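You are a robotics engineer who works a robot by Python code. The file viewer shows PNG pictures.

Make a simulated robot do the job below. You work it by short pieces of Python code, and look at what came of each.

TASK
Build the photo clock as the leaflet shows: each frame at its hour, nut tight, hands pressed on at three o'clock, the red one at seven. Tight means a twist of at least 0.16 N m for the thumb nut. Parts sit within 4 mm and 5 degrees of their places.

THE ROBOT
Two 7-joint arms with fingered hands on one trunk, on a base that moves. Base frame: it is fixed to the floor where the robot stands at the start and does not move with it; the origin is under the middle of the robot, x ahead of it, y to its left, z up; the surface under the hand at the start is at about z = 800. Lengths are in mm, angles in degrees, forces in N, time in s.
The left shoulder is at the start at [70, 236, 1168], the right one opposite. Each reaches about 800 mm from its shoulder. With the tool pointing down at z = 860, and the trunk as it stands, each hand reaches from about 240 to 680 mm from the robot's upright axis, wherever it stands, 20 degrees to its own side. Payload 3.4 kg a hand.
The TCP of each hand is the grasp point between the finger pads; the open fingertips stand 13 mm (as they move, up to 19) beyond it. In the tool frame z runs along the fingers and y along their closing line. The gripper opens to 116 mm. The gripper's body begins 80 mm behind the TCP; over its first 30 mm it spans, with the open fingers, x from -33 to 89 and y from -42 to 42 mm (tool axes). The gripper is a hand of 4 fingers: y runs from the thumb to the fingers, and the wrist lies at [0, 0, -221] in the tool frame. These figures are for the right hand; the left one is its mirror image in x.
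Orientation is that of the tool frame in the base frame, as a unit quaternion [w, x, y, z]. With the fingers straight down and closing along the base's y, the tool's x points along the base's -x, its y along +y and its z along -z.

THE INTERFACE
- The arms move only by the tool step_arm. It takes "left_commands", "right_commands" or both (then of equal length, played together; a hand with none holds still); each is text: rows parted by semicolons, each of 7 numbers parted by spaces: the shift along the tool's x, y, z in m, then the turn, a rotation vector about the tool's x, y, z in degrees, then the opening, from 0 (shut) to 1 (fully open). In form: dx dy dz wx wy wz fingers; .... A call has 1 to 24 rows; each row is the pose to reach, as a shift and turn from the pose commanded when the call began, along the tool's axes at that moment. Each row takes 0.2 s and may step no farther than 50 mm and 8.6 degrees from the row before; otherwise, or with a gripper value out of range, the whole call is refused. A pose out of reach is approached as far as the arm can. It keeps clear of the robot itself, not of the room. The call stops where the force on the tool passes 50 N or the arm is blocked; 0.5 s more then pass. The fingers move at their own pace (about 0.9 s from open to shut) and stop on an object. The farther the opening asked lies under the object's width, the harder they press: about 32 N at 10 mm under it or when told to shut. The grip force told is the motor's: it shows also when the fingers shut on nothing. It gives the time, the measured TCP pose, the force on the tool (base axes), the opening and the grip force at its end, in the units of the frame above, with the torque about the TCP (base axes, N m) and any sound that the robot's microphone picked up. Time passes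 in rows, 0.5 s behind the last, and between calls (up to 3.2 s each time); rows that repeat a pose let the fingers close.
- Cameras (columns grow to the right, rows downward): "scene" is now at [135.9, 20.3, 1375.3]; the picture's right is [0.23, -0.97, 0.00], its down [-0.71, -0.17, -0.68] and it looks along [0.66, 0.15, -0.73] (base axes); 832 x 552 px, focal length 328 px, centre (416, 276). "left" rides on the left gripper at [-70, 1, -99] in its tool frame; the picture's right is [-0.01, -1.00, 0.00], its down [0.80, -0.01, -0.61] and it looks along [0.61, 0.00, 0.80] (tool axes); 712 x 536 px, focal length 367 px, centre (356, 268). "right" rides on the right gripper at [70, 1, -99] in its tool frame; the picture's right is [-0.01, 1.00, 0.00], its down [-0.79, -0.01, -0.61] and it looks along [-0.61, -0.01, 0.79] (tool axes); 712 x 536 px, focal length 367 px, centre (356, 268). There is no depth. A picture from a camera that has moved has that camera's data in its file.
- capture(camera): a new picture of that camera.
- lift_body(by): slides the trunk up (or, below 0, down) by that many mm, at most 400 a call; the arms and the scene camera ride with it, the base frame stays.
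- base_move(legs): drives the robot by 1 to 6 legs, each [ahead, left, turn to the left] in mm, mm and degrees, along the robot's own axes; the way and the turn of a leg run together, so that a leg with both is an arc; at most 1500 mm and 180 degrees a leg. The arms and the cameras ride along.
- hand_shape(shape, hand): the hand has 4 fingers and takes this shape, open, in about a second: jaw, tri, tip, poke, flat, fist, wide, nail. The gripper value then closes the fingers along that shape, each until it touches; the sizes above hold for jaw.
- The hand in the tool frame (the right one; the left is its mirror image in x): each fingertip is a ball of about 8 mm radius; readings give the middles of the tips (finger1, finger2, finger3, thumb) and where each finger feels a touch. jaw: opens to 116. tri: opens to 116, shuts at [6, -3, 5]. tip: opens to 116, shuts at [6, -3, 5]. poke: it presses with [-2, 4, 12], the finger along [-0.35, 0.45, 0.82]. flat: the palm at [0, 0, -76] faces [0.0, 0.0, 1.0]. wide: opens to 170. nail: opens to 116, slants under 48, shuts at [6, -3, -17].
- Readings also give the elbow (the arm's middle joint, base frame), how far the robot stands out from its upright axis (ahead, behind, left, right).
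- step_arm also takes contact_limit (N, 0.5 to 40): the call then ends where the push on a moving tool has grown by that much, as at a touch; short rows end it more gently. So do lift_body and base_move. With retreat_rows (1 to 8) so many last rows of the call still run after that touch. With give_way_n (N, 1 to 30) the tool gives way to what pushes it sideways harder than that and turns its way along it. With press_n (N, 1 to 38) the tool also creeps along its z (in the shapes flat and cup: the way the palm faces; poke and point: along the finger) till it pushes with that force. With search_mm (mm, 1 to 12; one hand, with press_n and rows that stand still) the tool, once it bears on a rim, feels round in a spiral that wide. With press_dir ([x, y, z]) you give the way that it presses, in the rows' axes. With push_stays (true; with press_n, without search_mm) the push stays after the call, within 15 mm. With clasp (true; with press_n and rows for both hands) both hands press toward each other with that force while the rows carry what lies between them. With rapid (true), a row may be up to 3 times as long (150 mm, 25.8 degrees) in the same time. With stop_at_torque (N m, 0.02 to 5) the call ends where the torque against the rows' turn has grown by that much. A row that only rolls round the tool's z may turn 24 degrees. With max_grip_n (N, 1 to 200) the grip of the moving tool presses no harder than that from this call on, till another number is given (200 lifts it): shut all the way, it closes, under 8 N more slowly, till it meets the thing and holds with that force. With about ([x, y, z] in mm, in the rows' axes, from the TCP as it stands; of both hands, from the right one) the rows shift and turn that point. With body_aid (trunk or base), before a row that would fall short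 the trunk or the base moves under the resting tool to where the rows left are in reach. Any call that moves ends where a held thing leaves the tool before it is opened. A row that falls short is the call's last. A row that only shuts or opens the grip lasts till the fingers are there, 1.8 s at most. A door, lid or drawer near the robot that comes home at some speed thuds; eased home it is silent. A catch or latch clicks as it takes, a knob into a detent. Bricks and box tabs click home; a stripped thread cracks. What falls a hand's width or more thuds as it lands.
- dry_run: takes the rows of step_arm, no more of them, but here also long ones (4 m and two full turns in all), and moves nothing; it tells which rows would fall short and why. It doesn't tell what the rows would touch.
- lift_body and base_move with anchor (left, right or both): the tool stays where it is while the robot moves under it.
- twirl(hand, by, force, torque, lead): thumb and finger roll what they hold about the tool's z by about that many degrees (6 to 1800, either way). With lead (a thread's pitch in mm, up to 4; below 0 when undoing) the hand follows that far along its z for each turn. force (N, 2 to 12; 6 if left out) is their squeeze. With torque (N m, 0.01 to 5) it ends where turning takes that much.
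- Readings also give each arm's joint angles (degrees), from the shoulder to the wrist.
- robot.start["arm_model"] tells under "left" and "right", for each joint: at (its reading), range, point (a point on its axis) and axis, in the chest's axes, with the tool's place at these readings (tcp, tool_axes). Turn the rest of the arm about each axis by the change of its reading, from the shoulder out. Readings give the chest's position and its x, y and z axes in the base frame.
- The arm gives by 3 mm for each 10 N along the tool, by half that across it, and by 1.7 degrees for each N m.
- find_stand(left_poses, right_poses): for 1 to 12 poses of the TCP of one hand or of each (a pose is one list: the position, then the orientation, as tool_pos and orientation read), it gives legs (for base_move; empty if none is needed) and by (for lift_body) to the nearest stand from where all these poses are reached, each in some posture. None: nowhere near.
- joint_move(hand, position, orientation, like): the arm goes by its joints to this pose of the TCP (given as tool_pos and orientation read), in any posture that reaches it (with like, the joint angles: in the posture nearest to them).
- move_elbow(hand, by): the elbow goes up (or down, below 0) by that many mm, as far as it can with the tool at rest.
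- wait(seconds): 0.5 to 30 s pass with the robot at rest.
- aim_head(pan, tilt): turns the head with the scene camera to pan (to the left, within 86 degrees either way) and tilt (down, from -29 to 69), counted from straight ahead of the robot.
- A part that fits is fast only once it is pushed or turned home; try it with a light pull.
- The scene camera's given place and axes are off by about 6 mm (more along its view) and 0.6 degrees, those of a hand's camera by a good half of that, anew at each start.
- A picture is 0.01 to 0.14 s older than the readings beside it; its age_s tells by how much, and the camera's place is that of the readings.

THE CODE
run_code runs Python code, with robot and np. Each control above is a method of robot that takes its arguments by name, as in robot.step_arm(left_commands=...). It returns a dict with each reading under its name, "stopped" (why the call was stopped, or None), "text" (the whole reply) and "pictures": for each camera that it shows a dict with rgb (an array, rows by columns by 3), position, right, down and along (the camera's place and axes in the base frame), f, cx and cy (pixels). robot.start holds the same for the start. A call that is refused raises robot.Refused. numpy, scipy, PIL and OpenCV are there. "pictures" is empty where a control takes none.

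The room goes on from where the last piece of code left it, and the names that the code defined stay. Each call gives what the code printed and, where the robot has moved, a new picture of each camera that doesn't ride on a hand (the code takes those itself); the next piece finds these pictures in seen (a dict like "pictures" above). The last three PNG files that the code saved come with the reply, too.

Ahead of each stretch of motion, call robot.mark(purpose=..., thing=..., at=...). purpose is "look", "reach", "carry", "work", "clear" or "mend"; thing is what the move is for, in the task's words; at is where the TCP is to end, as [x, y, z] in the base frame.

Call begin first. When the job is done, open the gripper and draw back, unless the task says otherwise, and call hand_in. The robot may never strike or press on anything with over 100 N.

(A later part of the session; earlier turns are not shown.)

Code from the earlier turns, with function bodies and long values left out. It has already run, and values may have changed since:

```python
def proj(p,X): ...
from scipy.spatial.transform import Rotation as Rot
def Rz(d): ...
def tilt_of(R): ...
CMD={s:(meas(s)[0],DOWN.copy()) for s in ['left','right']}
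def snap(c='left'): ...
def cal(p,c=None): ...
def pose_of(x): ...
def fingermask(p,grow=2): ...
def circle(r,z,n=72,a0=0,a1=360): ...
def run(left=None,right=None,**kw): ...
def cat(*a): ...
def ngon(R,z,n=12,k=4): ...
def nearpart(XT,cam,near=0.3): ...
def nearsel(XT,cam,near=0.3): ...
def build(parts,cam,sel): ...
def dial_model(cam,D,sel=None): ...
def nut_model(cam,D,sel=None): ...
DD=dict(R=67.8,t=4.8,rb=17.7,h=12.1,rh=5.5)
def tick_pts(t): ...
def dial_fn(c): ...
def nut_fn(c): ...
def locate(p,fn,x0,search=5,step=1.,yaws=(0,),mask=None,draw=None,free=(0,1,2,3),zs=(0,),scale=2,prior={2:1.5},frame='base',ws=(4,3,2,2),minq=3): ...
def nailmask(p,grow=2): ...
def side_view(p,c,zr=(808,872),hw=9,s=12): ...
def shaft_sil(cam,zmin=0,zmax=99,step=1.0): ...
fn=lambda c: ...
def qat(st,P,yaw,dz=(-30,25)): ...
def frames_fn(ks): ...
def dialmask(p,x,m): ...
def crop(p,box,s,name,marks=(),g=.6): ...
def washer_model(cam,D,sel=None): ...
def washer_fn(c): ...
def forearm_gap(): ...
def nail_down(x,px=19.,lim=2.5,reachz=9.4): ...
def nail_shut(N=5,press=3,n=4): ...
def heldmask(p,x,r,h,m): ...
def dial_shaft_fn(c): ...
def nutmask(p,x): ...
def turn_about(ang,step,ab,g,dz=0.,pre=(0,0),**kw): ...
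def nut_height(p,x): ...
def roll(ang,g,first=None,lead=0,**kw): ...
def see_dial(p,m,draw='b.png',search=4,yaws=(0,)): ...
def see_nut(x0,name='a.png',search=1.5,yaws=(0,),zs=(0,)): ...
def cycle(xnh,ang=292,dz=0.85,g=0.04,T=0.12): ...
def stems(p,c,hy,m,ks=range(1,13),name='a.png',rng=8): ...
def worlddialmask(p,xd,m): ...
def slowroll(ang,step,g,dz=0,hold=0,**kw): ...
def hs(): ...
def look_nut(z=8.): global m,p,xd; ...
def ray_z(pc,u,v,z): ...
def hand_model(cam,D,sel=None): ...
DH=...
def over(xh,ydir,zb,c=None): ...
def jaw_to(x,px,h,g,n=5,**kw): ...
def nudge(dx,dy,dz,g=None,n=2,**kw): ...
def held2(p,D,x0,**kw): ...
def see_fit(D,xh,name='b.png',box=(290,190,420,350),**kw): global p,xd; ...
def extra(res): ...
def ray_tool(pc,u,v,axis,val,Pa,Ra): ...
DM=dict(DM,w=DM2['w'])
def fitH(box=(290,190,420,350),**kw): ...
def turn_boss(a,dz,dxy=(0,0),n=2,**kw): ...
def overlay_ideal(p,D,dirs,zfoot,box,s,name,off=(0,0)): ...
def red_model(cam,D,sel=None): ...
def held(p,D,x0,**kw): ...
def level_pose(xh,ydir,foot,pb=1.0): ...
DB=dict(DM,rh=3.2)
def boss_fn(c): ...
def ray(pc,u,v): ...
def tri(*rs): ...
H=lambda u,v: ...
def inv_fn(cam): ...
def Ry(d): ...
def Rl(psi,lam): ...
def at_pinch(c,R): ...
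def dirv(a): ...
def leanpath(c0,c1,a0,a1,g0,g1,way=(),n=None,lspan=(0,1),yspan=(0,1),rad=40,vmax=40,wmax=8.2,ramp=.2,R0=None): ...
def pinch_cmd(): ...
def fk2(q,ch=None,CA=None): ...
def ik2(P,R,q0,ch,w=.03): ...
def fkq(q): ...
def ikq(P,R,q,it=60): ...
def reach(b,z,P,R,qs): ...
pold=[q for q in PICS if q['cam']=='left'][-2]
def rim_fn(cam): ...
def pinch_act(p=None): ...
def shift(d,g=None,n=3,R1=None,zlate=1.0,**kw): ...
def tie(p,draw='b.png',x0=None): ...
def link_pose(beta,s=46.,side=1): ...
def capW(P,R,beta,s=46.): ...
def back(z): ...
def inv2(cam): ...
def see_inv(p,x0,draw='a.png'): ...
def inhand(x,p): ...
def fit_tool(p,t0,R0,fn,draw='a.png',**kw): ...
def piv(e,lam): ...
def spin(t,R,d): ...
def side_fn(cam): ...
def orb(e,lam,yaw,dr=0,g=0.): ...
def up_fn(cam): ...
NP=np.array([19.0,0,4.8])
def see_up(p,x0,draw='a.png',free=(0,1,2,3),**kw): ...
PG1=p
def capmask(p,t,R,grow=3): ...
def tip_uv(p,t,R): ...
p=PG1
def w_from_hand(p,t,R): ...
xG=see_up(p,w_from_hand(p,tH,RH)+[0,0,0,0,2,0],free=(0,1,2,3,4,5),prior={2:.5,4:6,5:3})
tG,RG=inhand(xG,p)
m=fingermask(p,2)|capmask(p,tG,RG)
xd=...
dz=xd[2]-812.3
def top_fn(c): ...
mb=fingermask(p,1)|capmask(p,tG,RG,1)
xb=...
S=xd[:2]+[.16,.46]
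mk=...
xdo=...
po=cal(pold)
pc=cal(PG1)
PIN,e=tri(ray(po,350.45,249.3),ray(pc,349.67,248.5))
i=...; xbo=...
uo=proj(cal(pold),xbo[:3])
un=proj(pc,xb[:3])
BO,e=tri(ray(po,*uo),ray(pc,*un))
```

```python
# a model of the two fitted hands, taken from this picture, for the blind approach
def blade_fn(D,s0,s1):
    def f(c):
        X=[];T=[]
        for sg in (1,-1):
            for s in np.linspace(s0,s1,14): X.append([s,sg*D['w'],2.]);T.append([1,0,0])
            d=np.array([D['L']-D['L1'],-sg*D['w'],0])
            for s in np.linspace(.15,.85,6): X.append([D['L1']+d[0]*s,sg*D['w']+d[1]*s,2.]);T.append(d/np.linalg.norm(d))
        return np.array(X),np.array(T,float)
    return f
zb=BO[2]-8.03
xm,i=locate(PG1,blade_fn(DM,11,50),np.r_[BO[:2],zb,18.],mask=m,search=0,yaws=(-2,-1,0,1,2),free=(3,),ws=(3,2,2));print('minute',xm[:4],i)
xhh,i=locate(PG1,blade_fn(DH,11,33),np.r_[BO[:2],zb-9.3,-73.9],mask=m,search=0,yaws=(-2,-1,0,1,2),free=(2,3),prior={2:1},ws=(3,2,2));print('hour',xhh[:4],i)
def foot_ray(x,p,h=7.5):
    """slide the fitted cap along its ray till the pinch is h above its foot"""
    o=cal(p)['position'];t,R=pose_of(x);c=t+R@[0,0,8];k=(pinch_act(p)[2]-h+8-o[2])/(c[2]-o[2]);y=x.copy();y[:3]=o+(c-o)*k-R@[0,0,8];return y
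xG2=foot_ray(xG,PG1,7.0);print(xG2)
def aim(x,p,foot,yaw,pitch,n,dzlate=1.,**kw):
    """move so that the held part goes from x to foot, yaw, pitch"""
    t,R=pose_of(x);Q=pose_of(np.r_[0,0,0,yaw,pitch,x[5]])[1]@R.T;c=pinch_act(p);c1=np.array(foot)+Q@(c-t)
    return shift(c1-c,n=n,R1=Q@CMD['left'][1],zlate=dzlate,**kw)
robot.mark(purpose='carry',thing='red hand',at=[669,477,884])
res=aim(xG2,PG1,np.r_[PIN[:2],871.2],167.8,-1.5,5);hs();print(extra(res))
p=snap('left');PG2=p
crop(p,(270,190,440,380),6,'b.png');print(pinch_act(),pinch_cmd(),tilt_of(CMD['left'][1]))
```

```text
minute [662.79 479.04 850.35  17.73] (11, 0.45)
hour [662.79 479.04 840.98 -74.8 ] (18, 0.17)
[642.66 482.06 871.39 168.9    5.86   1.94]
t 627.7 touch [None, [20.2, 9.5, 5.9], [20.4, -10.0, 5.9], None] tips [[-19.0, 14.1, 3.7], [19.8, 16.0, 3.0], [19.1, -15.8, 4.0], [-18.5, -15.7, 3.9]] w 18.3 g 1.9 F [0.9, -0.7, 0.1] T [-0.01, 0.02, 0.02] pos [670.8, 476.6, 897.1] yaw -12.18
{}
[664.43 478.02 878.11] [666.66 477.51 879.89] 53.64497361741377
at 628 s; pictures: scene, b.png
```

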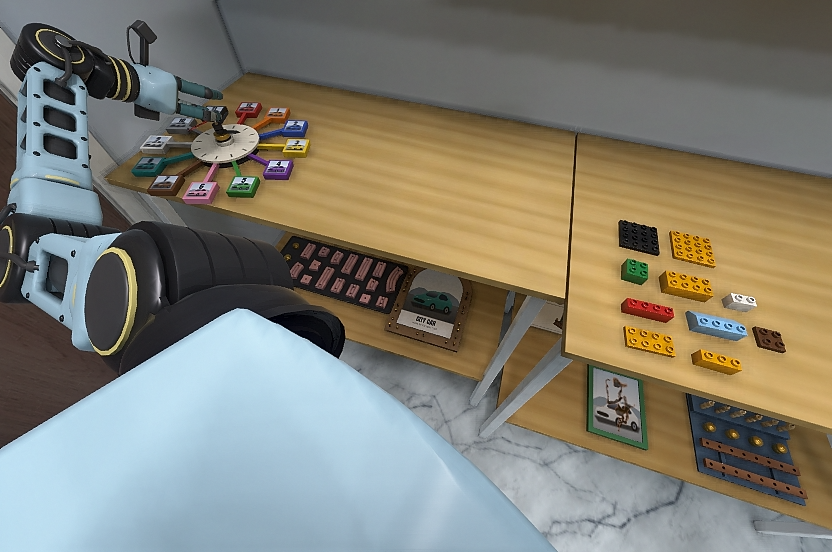

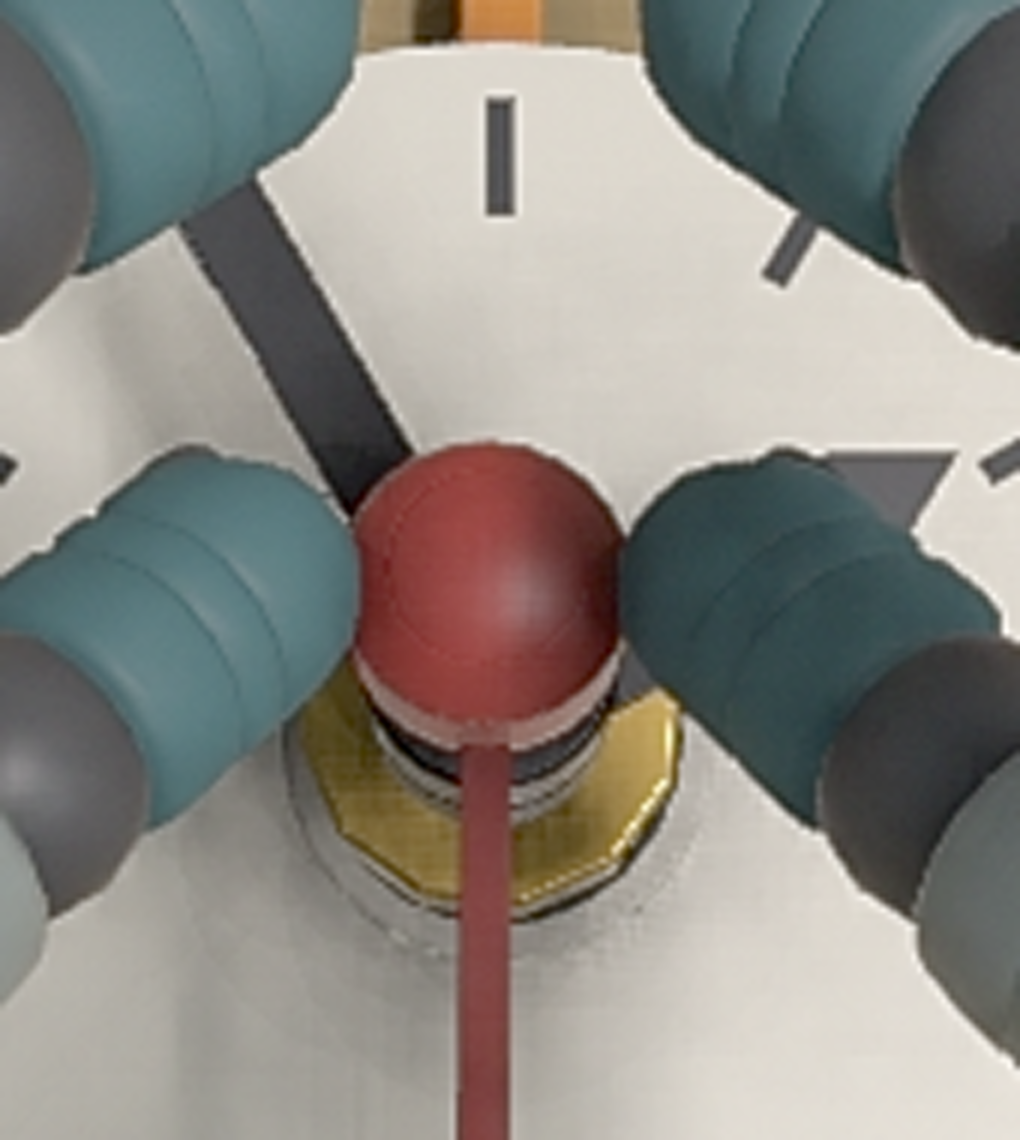

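```python
def clock_fn(parts=('dial','min','hour','boss')):
    def f(c):
        o=[]
        def put(XT,x):
            t,R=pose_of(x);o.append((XT[0]@R.T+t-PIN,XT[1]@R.T))
        if 'dial' in parts: put(cat(circle(67.8,4.8,90),tick_pts(DD['t'])),xd)
        if 'min' in parts: put(blade_fn(DM,11,40)(c),xm)
        if 'hour' in parts: put(blade_fn(DH,11,33)(c),xhh)
        if 'boss' in parts: put(circle(8.72,0,60),np.r_[BO,0])
        return cat(*o)
    return f
def see_all(p,x0,h=7.0):
    x=see_up(p,x0,free=(0,1,2,3,4,5),prior={2:.5,4:6,5:3},search=1);t,R=inhand(x,p);m=fingermask(p,1)|capmask(p,t,R,1);x2=foot_ray(x,p,h)
    xa,i=locate(p,clock_fn(),np.r_[PIN,0],mask=m,search=2,zs=(-1,0,1),free=(0,1,2,3),prior={2:2.},draw='b.png',scale=4)
    print('all',xa[:4],i,'foot-pin (ahead,left,up)',Rz(12.2)@(x2[:3]-xa[:3]),'yaw %.1f pitch %.1f roll %.1f'%(x2[3]-xa[3],x2[4],x2[5]))
    for parts in (('dial',),('min','hour'),('boss',)):
        xb_,i=locate(p,clock_fn(parts),xa[:4],mask=m,search=0,free=(0,1),ws=(3,2,2));print('  ',parts,i,Rz(12.2)@(x2[:3]-xb_[:3]))
    return x,x2,xa
tG,RG=inhand(xG,PG1)
xH,xH2,xA=see_all(PG2,w_from_hand(PG2,tG,RG))
```

```text
[662.4  478.6  879.03 168.02   2.15   0.31] (82, 0.16) pinch in part [-2.07  0.15 -0.99] tips [array([ -0.31, -15.87,  -0.52]), array([-1.22, 15.94, -0.58])] pinch [664.43 478.02 878.11]
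all [664.34 477.82 865.94  -0.16] (93, 0.21) foot-pin (ahead,left,up) [-0.22  0.4   5.18] yaw 168.2 pitch 2.1 roll 0.3
   ('dial',) (57, 0.13) [-0.23  0.42  5.18]
   ('min', 'hour') (29, 0.32) [-0.18  0.38  5.18]
   ('boss',) (6, 0.01) [-0.18  0.34  5.18]
at 628 s; pictures: a.png, b.png
```

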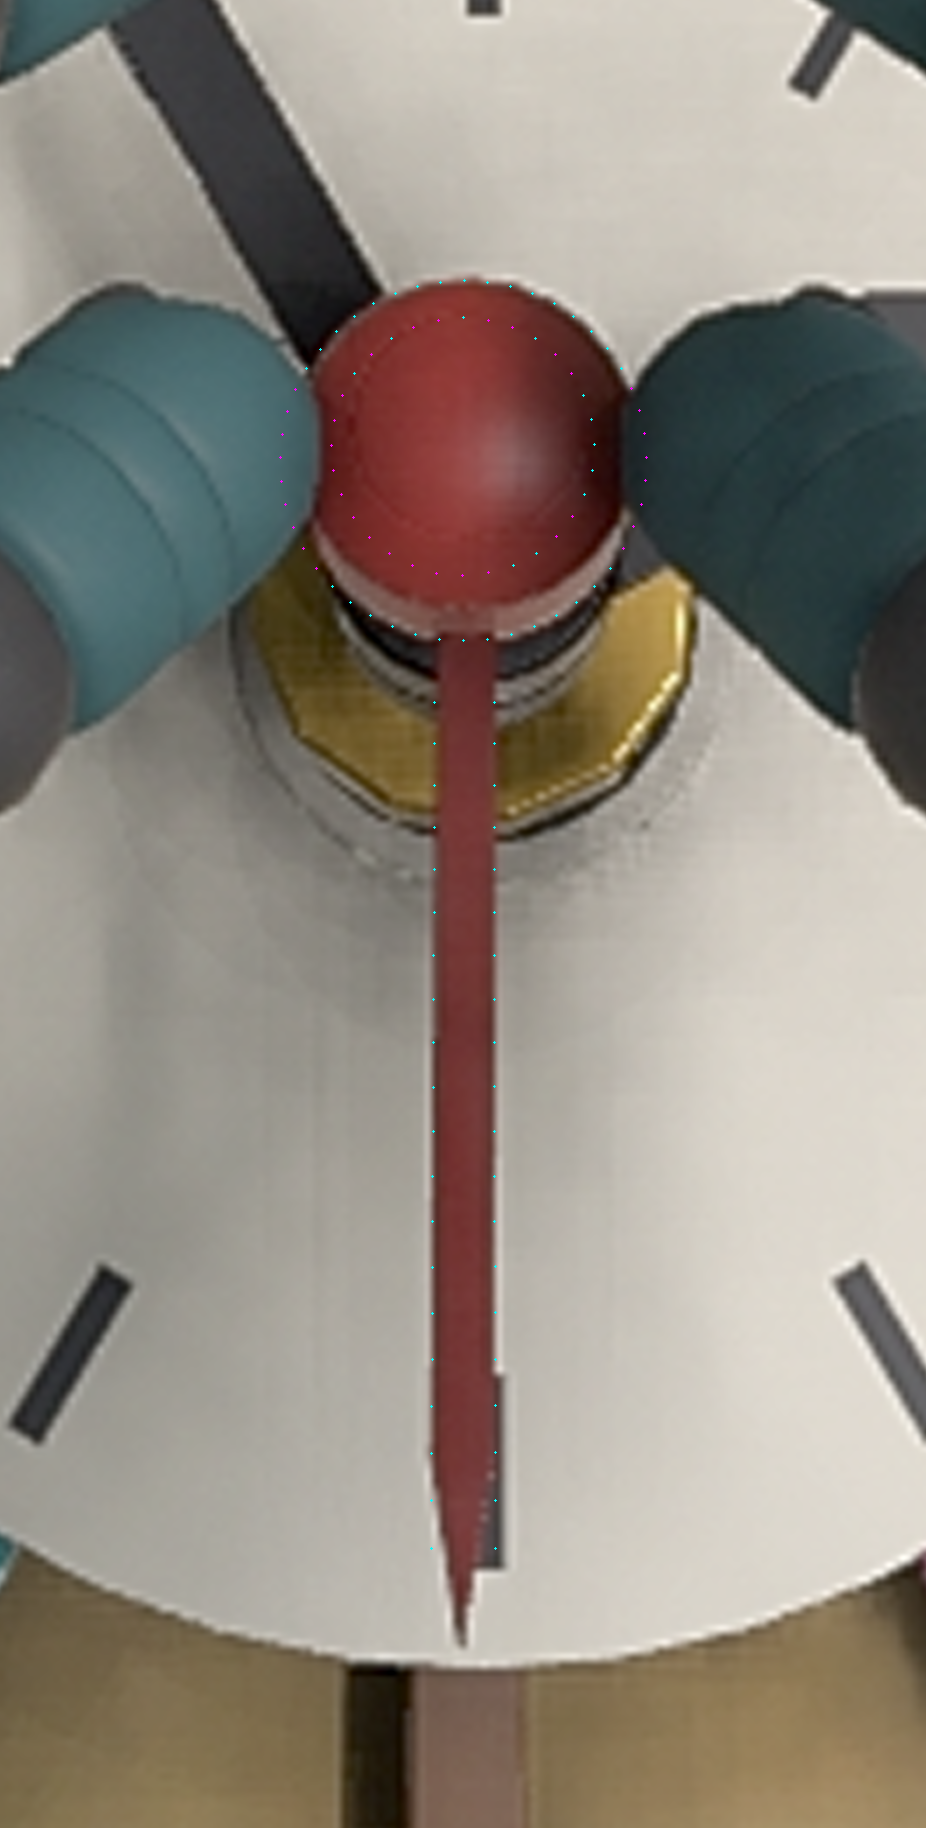

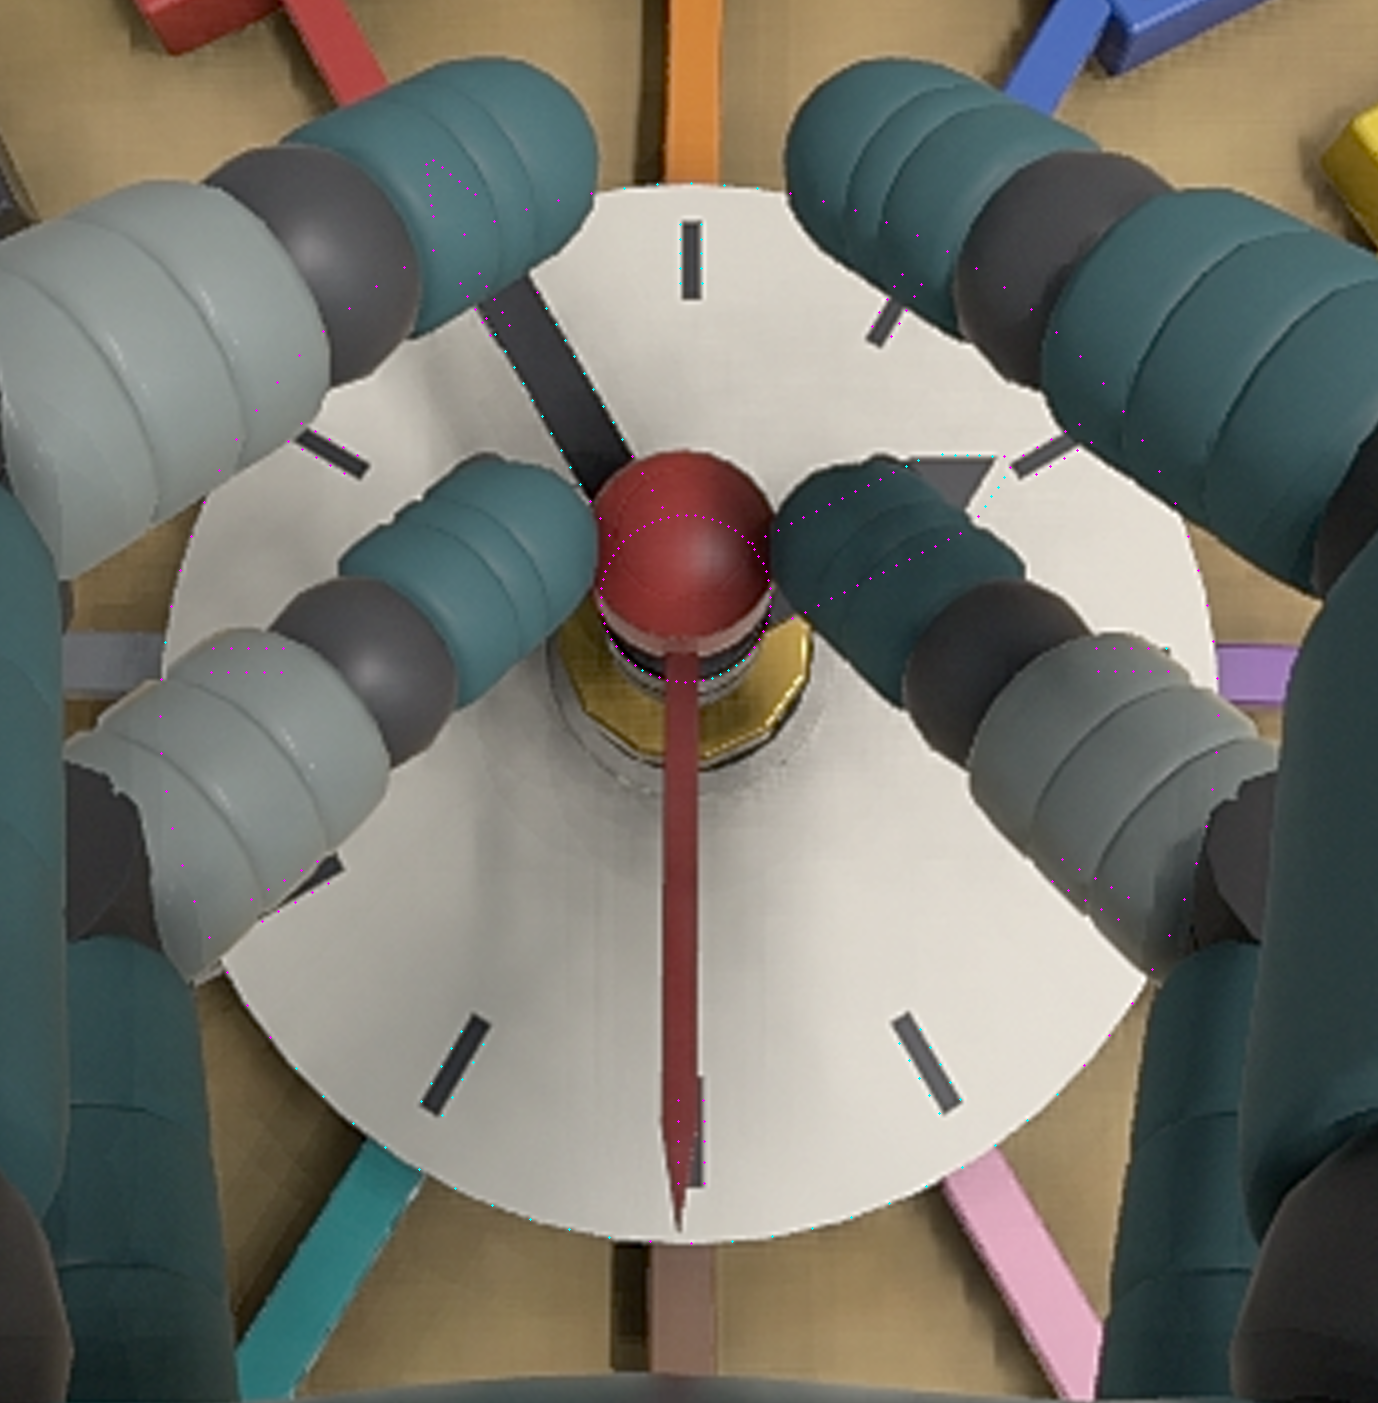

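```python
def see_all(p,x0,h=7.0,draw2='b.png'):
    x0=foot_ray(x0,p,h-1.0)
    x=see_up(p,x0,free=(0,1,3,4,5),prior={4:4,5:2},search=.5,step=.25,zs=(0,),ws=(2,2,2));t,R=inhand(x,p);m=fingermask(p,1)|capmask(p,t,R,1);x2=foot_ray(x,p,h)
    xa,i=locate(p,clock_fn(('dial','min','boss')),np.r_[PIN,0],mask=m,search=2,zs=(-1,0,1),free=(0,1,2,3),prior={2:2.},draw=draw2,scale=4)
    print('all',xa[:4],i,'foot-pin (ahead,left,up)',Rz(12.2)@(x2[:3]-xa[:3]),'yaw %.1f pitch %.1f roll %.1f'%(x2[3]-xa[3],x2[4],x2[5]))
    return x,x2,xa
xH,xH2,xA=see_all(PG2,w_from_hand(PG2,tG,RG),draw2=None)
pc=cal(PG2);t,R=pose_of(xH)
crop(PG2,(315,255,390,330),14,'b.png',marks=[(proj(pc,circle(8.72,8.03,48)[0]@R.T+t),(0,255,255)),(proj(pc,circle(8.72,0,48)[0]@R.T+t),(255,255,0)),(proj(pc,circle(8.72,0,48)[0]+BO-PIN+xA[:3]),(0,255,0))])
```

```text
[664.08 478.11 872.12 167.92  -3.11   1.85] (104, 0.14) pinch in part [-0.03  0.21  6.  ] tips [array([  1.82, -15.79,   6.74]), array([ 0.79, 16.01,  5.91])] pinch [664.43 478.02 878.11]
all [664.34 477.82 865.97  -0.16] (89, 0.15) foot-pin (ahead,left,up) [-0.08  0.24  5.16] yaw 168.1 pitch -3.1 roll 1.8
at 628 s; pictures: a.png, b.png
```

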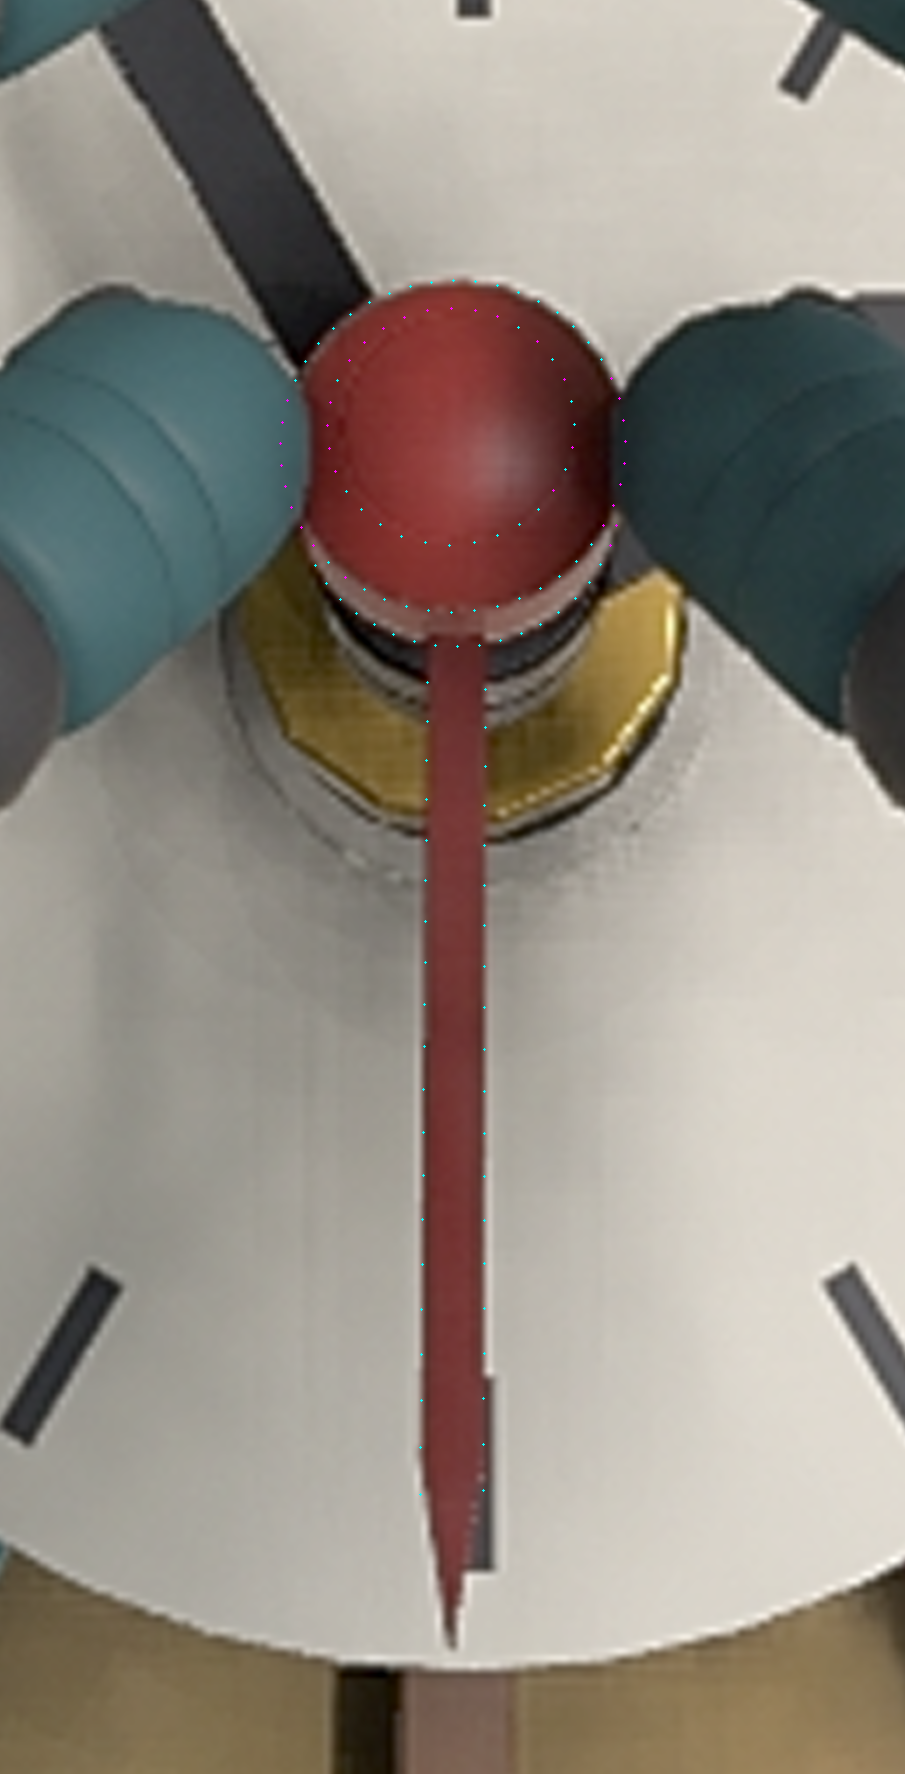

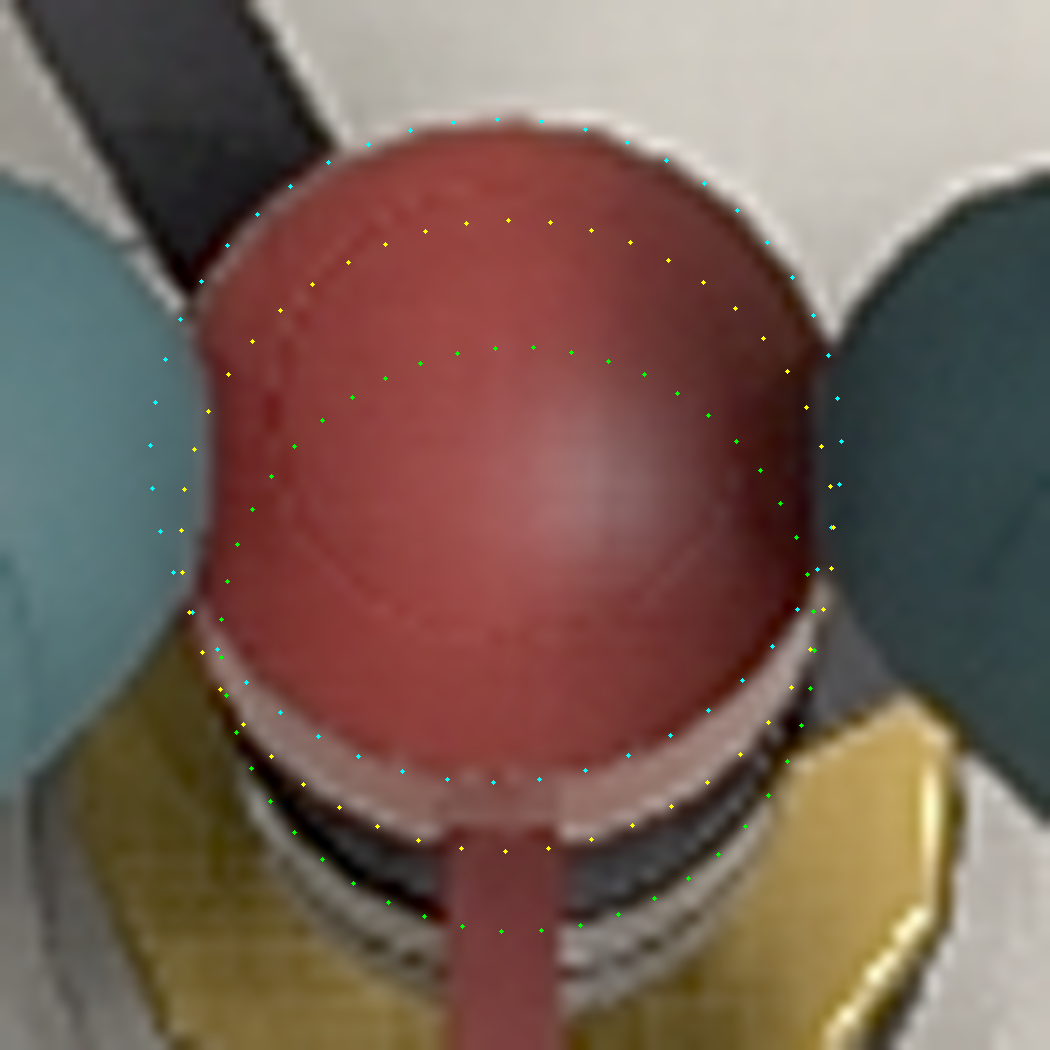

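```python
robot.mark(purpose='work',thing='red hand',at=[671,477,884])
P0,R0=CMD['left'];side=-dirv(77.8)*.2
res=run([(P0+side+[0,0,-z],R0,0.) for z in (1,2,3,3.8,4.6,5.4,6.2,7,7.6)],contact_limit=1.8);hs();print(extra(res))
p=snap('left');PG3=p;tG,RG=inhand(xH,PG2)
xH3,xH32,xA3=see_all(p,w_from_hand(p,tG,RG),draw2=None)
pc=cal(p);t,R=pose_of(xH3)
crop(p,(315,255,390,330),14,'b.png',marks=[(proj(pc,circle(8.72,8.03,48)[0]@R.T+t),(0,255,255)),(proj(pc,circle(8.72,0,48)[0]@R.T+t),(255,255,0)),(proj(pc,circle(8.72,0,48)[0]+BO-PIN+xA3[:3]),(0,255,0))])
```

```text
STOPPED stopped in row 7 (left hand): the force on the tool changed by as much as was asked; the commanded pose now lies on the row's line, as far along as the tool got
t 629.7 touch [None, [18.4, 9.1, 4.3], [19.3, -9.1, 4.5], None] tips [[-19.0, 14.1, 3.7], [19.8, 16.0, 3.0], [19.1, -15.8, 4.0], [-18.5, -15.7, 3.9]] w 18.4 g 1.5 F [0.2, 0.8, 1.2] T [-0.01, 0.02, 0.02] pos [670.7, 475.2, 892.4] yaw -12.00
{'stopped in row 7 (left hand)': "the force on the tool changed by as much as was asked; the commanded pose now lies on the row's line, as far along as the tool got"}
[662.74 478.23 868.6  167.72  -4.56  -1.11] (105, 0.19) pinch in part [0.47 0.19 5.97] tips [array([  2.35, -15.82,   5.83]), array([ 1.27, 15.97,  6.69])] pinch [662.68 477.93 874.58]
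all [662.17 478.43 866.21  -0.11] (92, 0.18) foot-pin (ahead,left,up) [ 0.84 -0.07  1.4 ] yaw 167.8 pitch -4.6 roll -1.1
at 630 s; pictures: scene, a.png, b.png
```

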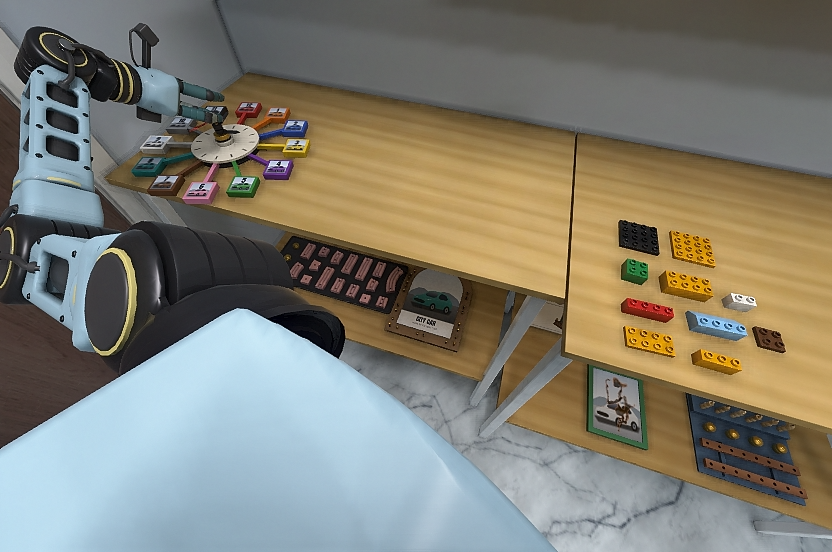

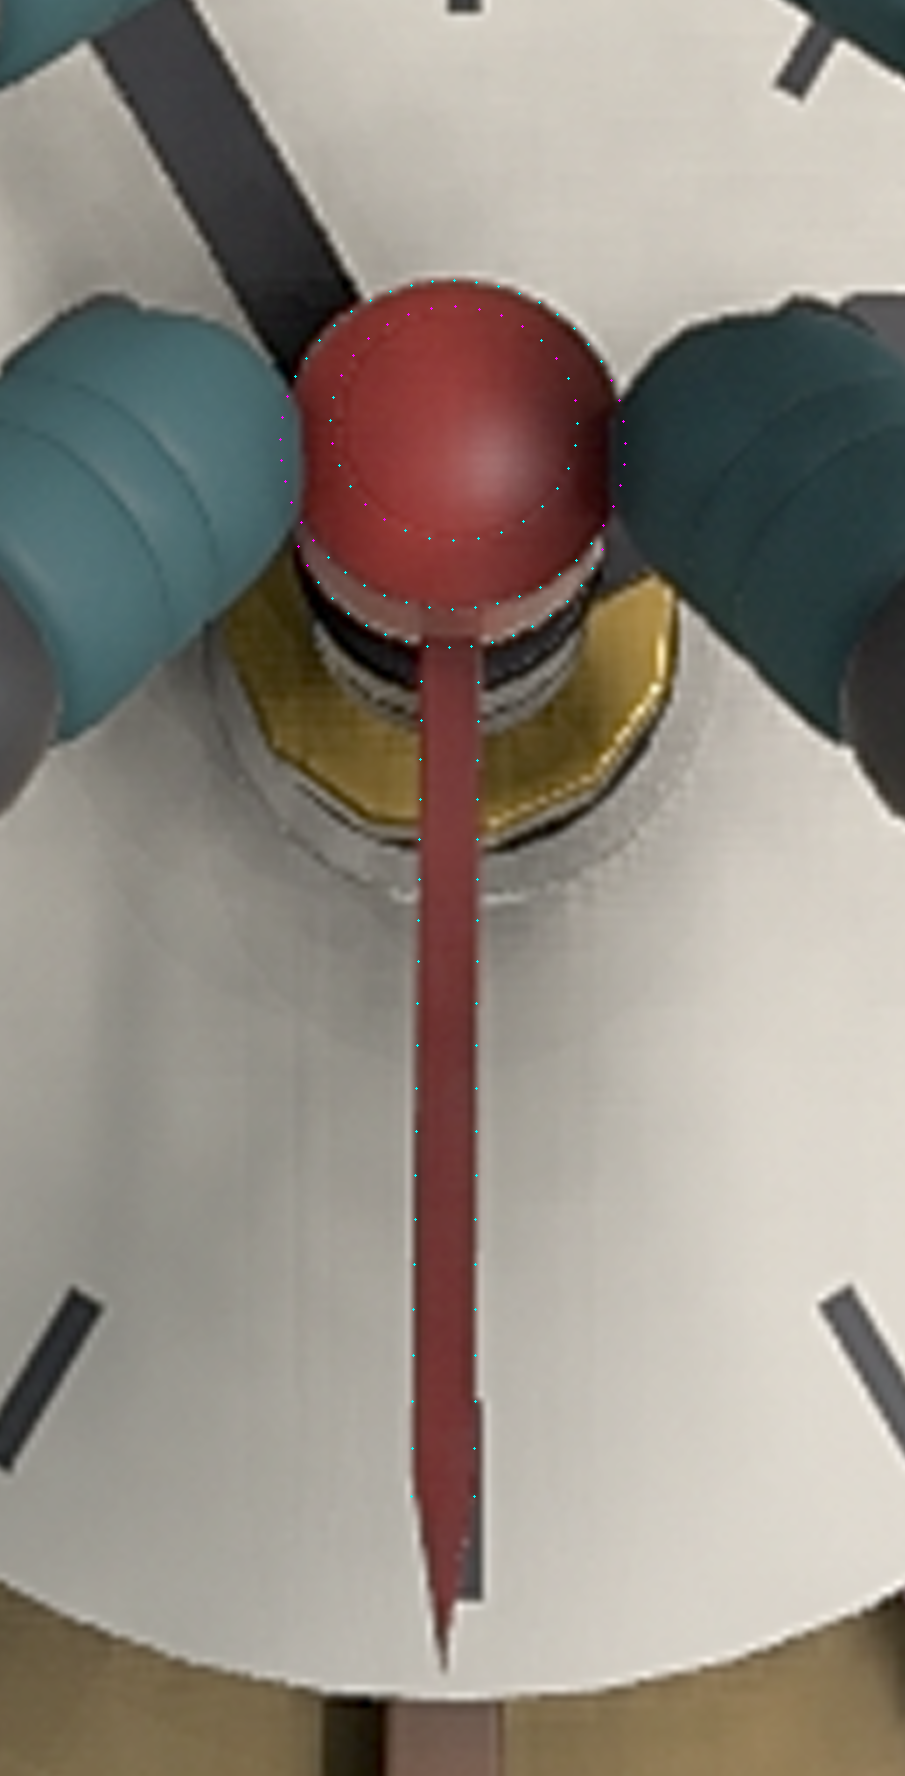

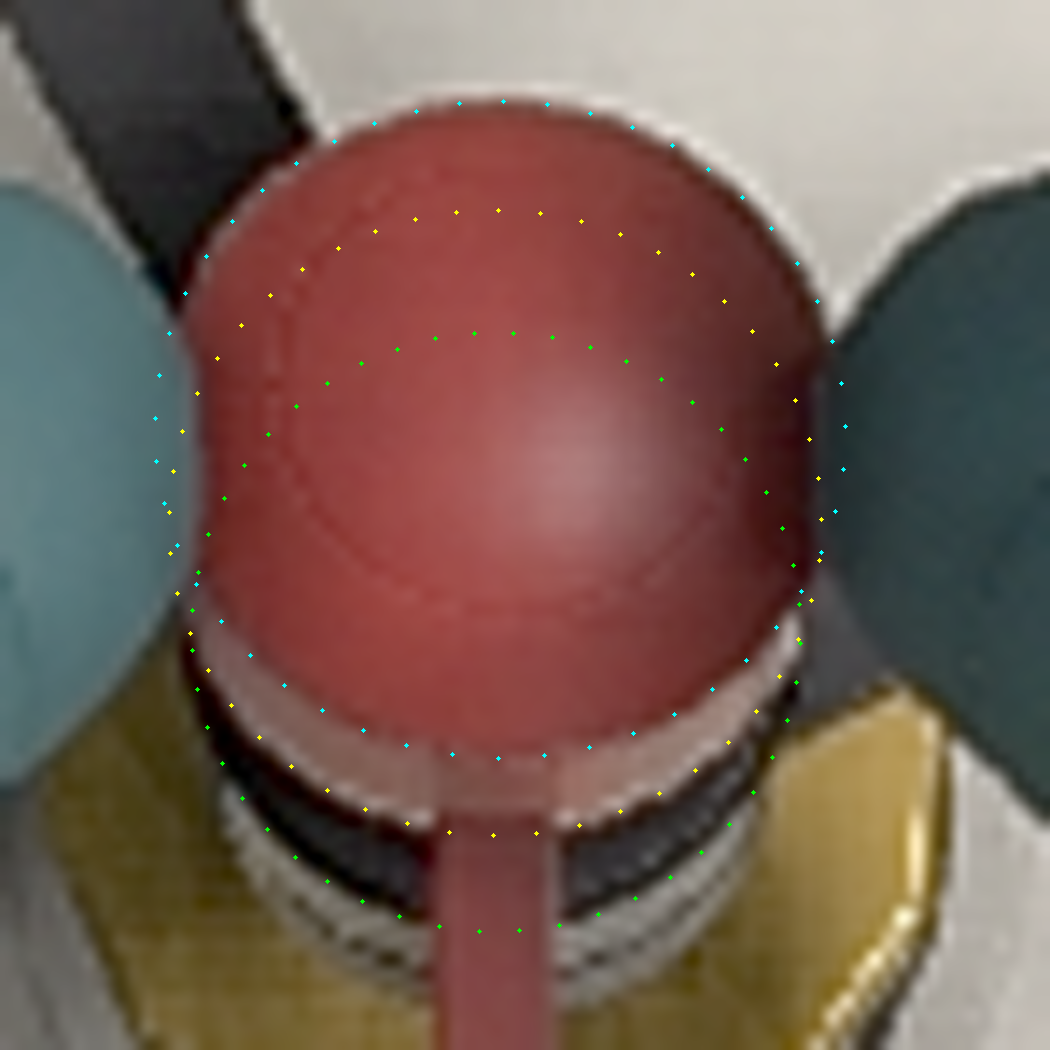

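```python
P0,R0=CMD['left'];c=P0+R0@NP;ax=dirv(77.8);seq=[]
for a in (.35,.7,1,1):
    R=Rot.from_rotvec(ax*np.radians(-2.5*a)).as_matrix()@R0;seq.append((c-dirv(-12.2)*1.3*a+[0,0,.1]-R@NP,R,0.))
print(tilt_of(R0),tilt_of(R))
res=run(seq,contact_limit=2.5);hs();print(extra(res))
def look(xprev,pprev):
    p=snap('left');t_,R_=inhand(xprev,pprev)
    x,x2,xa=see_all(p,w_from_hand(p,t_,R_),draw2=None);pc=cal(p);t,R=pose_of(x)
    crop(p,(315,255,390,330),14,'b.png',marks=[(proj(pc,circle(8.72,8.03,48)[0]@R.T+t),(0,255,255)),(proj(pc,circle(8.72,0,48)[0]@R.T+t),(255,255,0)),(proj(pc,circle(8.72,0,48)[0]+BO-PIN+xa[:3]),(0,255,0))])
    print('pinch above pin top %.2f'%(pinch_act(p)[2]-xa[2]));return p,x,x2,xa
PG4,xH4,xH42,xA4=look(xH3,PG3)
```

```text
53.882896495778546 56.382841478527745
t 632.8 touch [None, [19.1, 9.2, 5.4], [19.6, -9.3, 6.3], None] tips [[-19.0, 14.1, 3.7], [19.8, 16.0, 3.0], [19.1, -15.8, 4.0], [-18.5, -15.7, 3.9]] w 18.4 g 1.6 F [0.0, -0.4, 0.4] T [-0.01, 0.0, 0.0] pos [669.0, 476.9, 893.4] yaw -12.10
{}
[662.51 477.85 870.   167.73  -1.98  -0.45] (108, 0.19) pinch in part [0.3  0.21 5.99] tips [array([  2.19, -15.79,   6.07]), array([ 1.1 , 16.01,  6.51])] pinch [662.36 477.62 875.99]
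all [663.1  477.49 867.22  -0.18] (87, 0.23) foot-pin (ahead,left,up) [-0.38  0.23  1.77] yaw 167.9 pitch -2.0 roll -0.5
pinch above pin top 8.77
at 633 s; pictures: scene, a.png, b.png
```

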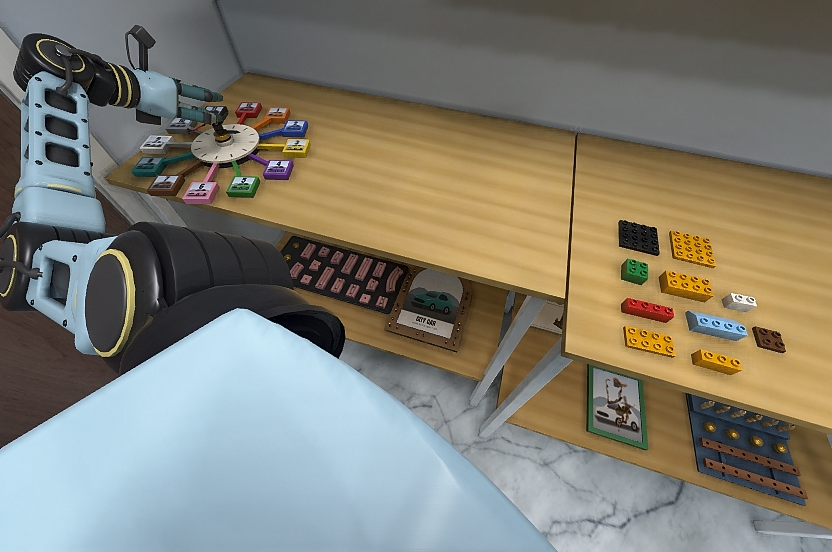

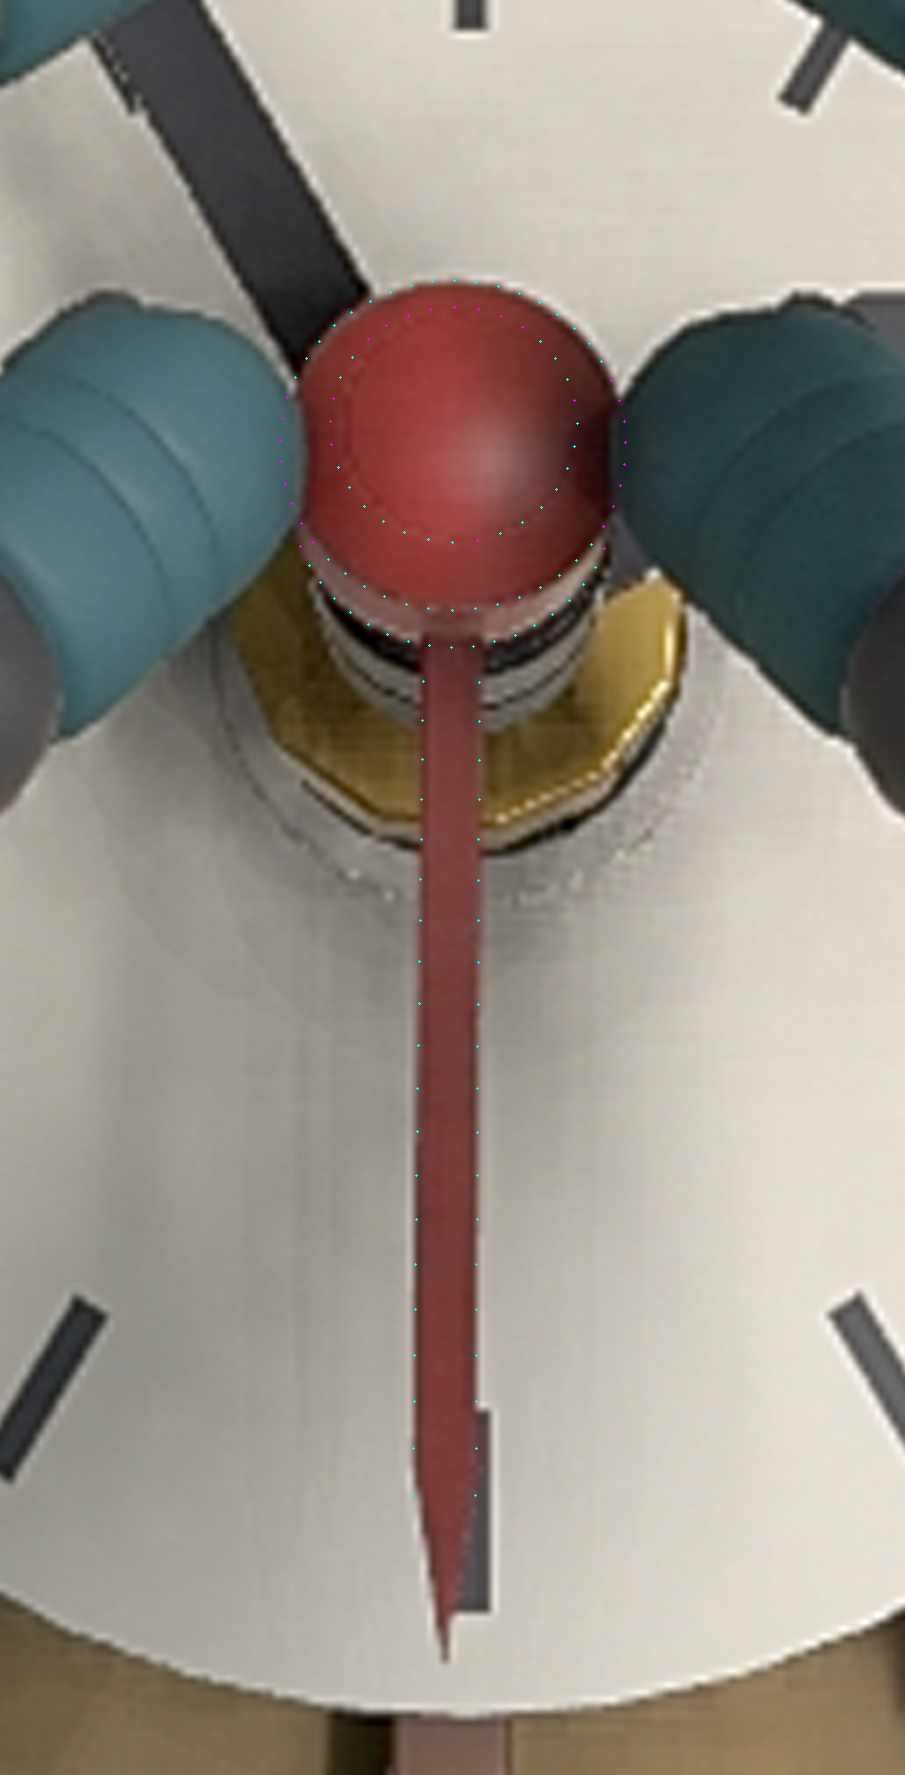

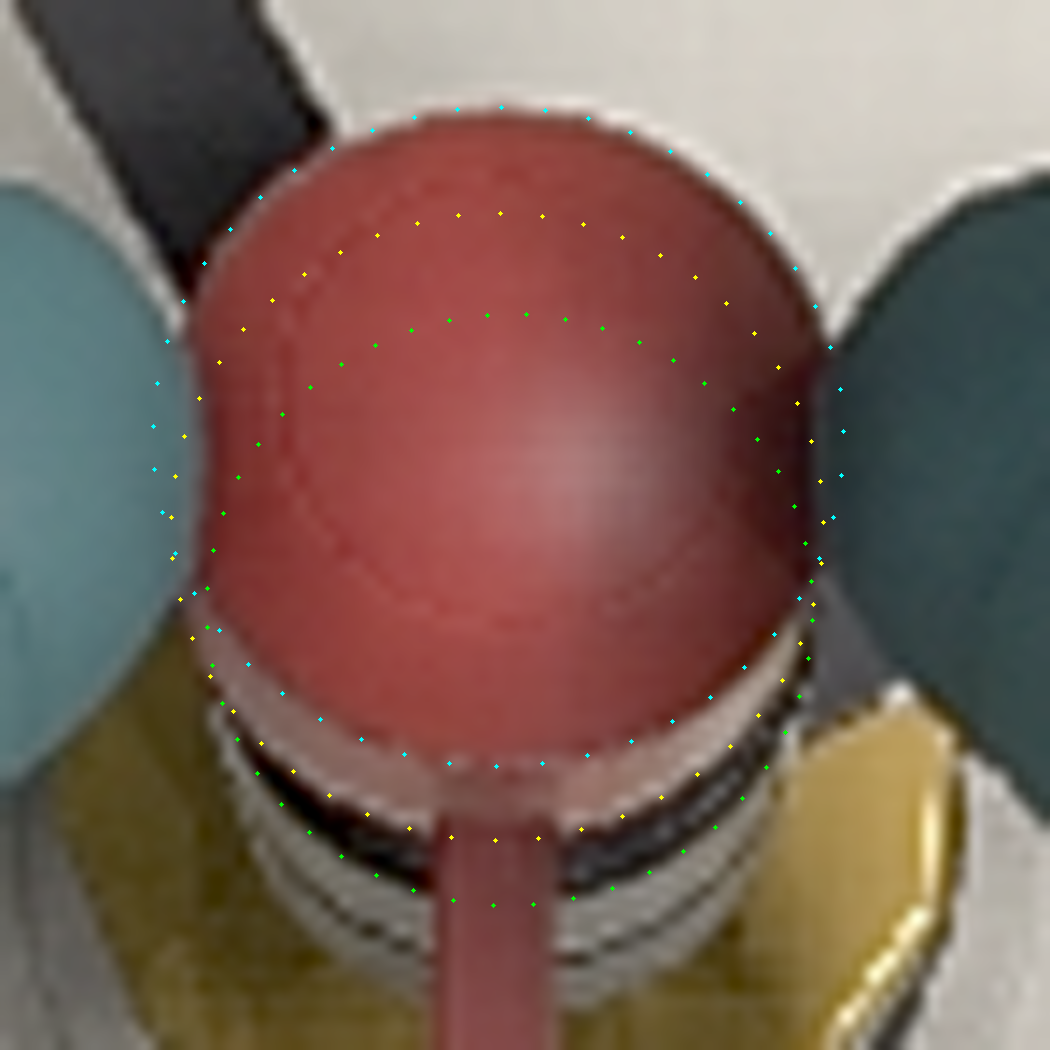

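```python
P0,R0=CMD['left']
res=run([(P0+[0,0,-z],R0,0.) for z in (.6,1.2,1.8,2.4,3,3.7,4.4,5.2,6)],contact_limit=2.3);hs();print(extra(res))
PG5,xH5,xH52,xA5=look(xH4,PG4)
```

```text
t 637.1 touch [None, [19.3, 9.5, 5.0], [19.0, -8.7, 5.1], None] tips [[-19.0, 14.1, 3.7], [19.8, 16.0, 3.0], [19.1, -15.8, 4.0], [-18.5, -15.7, 3.9]] w 18.4 g 1.8 F [0.2, 0.3, 1.3] T [-0.01, -0.03, 0.01] pos [668.5, 477.9, 887.6] yaw -12.19
{}
[662.65 479.27 862.94 167.94  -0.5   -0.45] (107, 0.23) pinch in part [0.48 0.06 5.99] tips [array([  2.33, -15.95,   6.1 ]), array([ 1.3 , 15.85,  6.55])] pinch [662.2  479.25 868.94]
all [663.13 478.85 866.35  -0.05] (76, 0.31) foot-pin (ahead,left,up) [-0.28  0.31 -4.41] yaw 168.0 pitch -0.5 roll -0.4
pinch above pin top 2.59
at 637 s; pictures: scene, a.png, b.png
```

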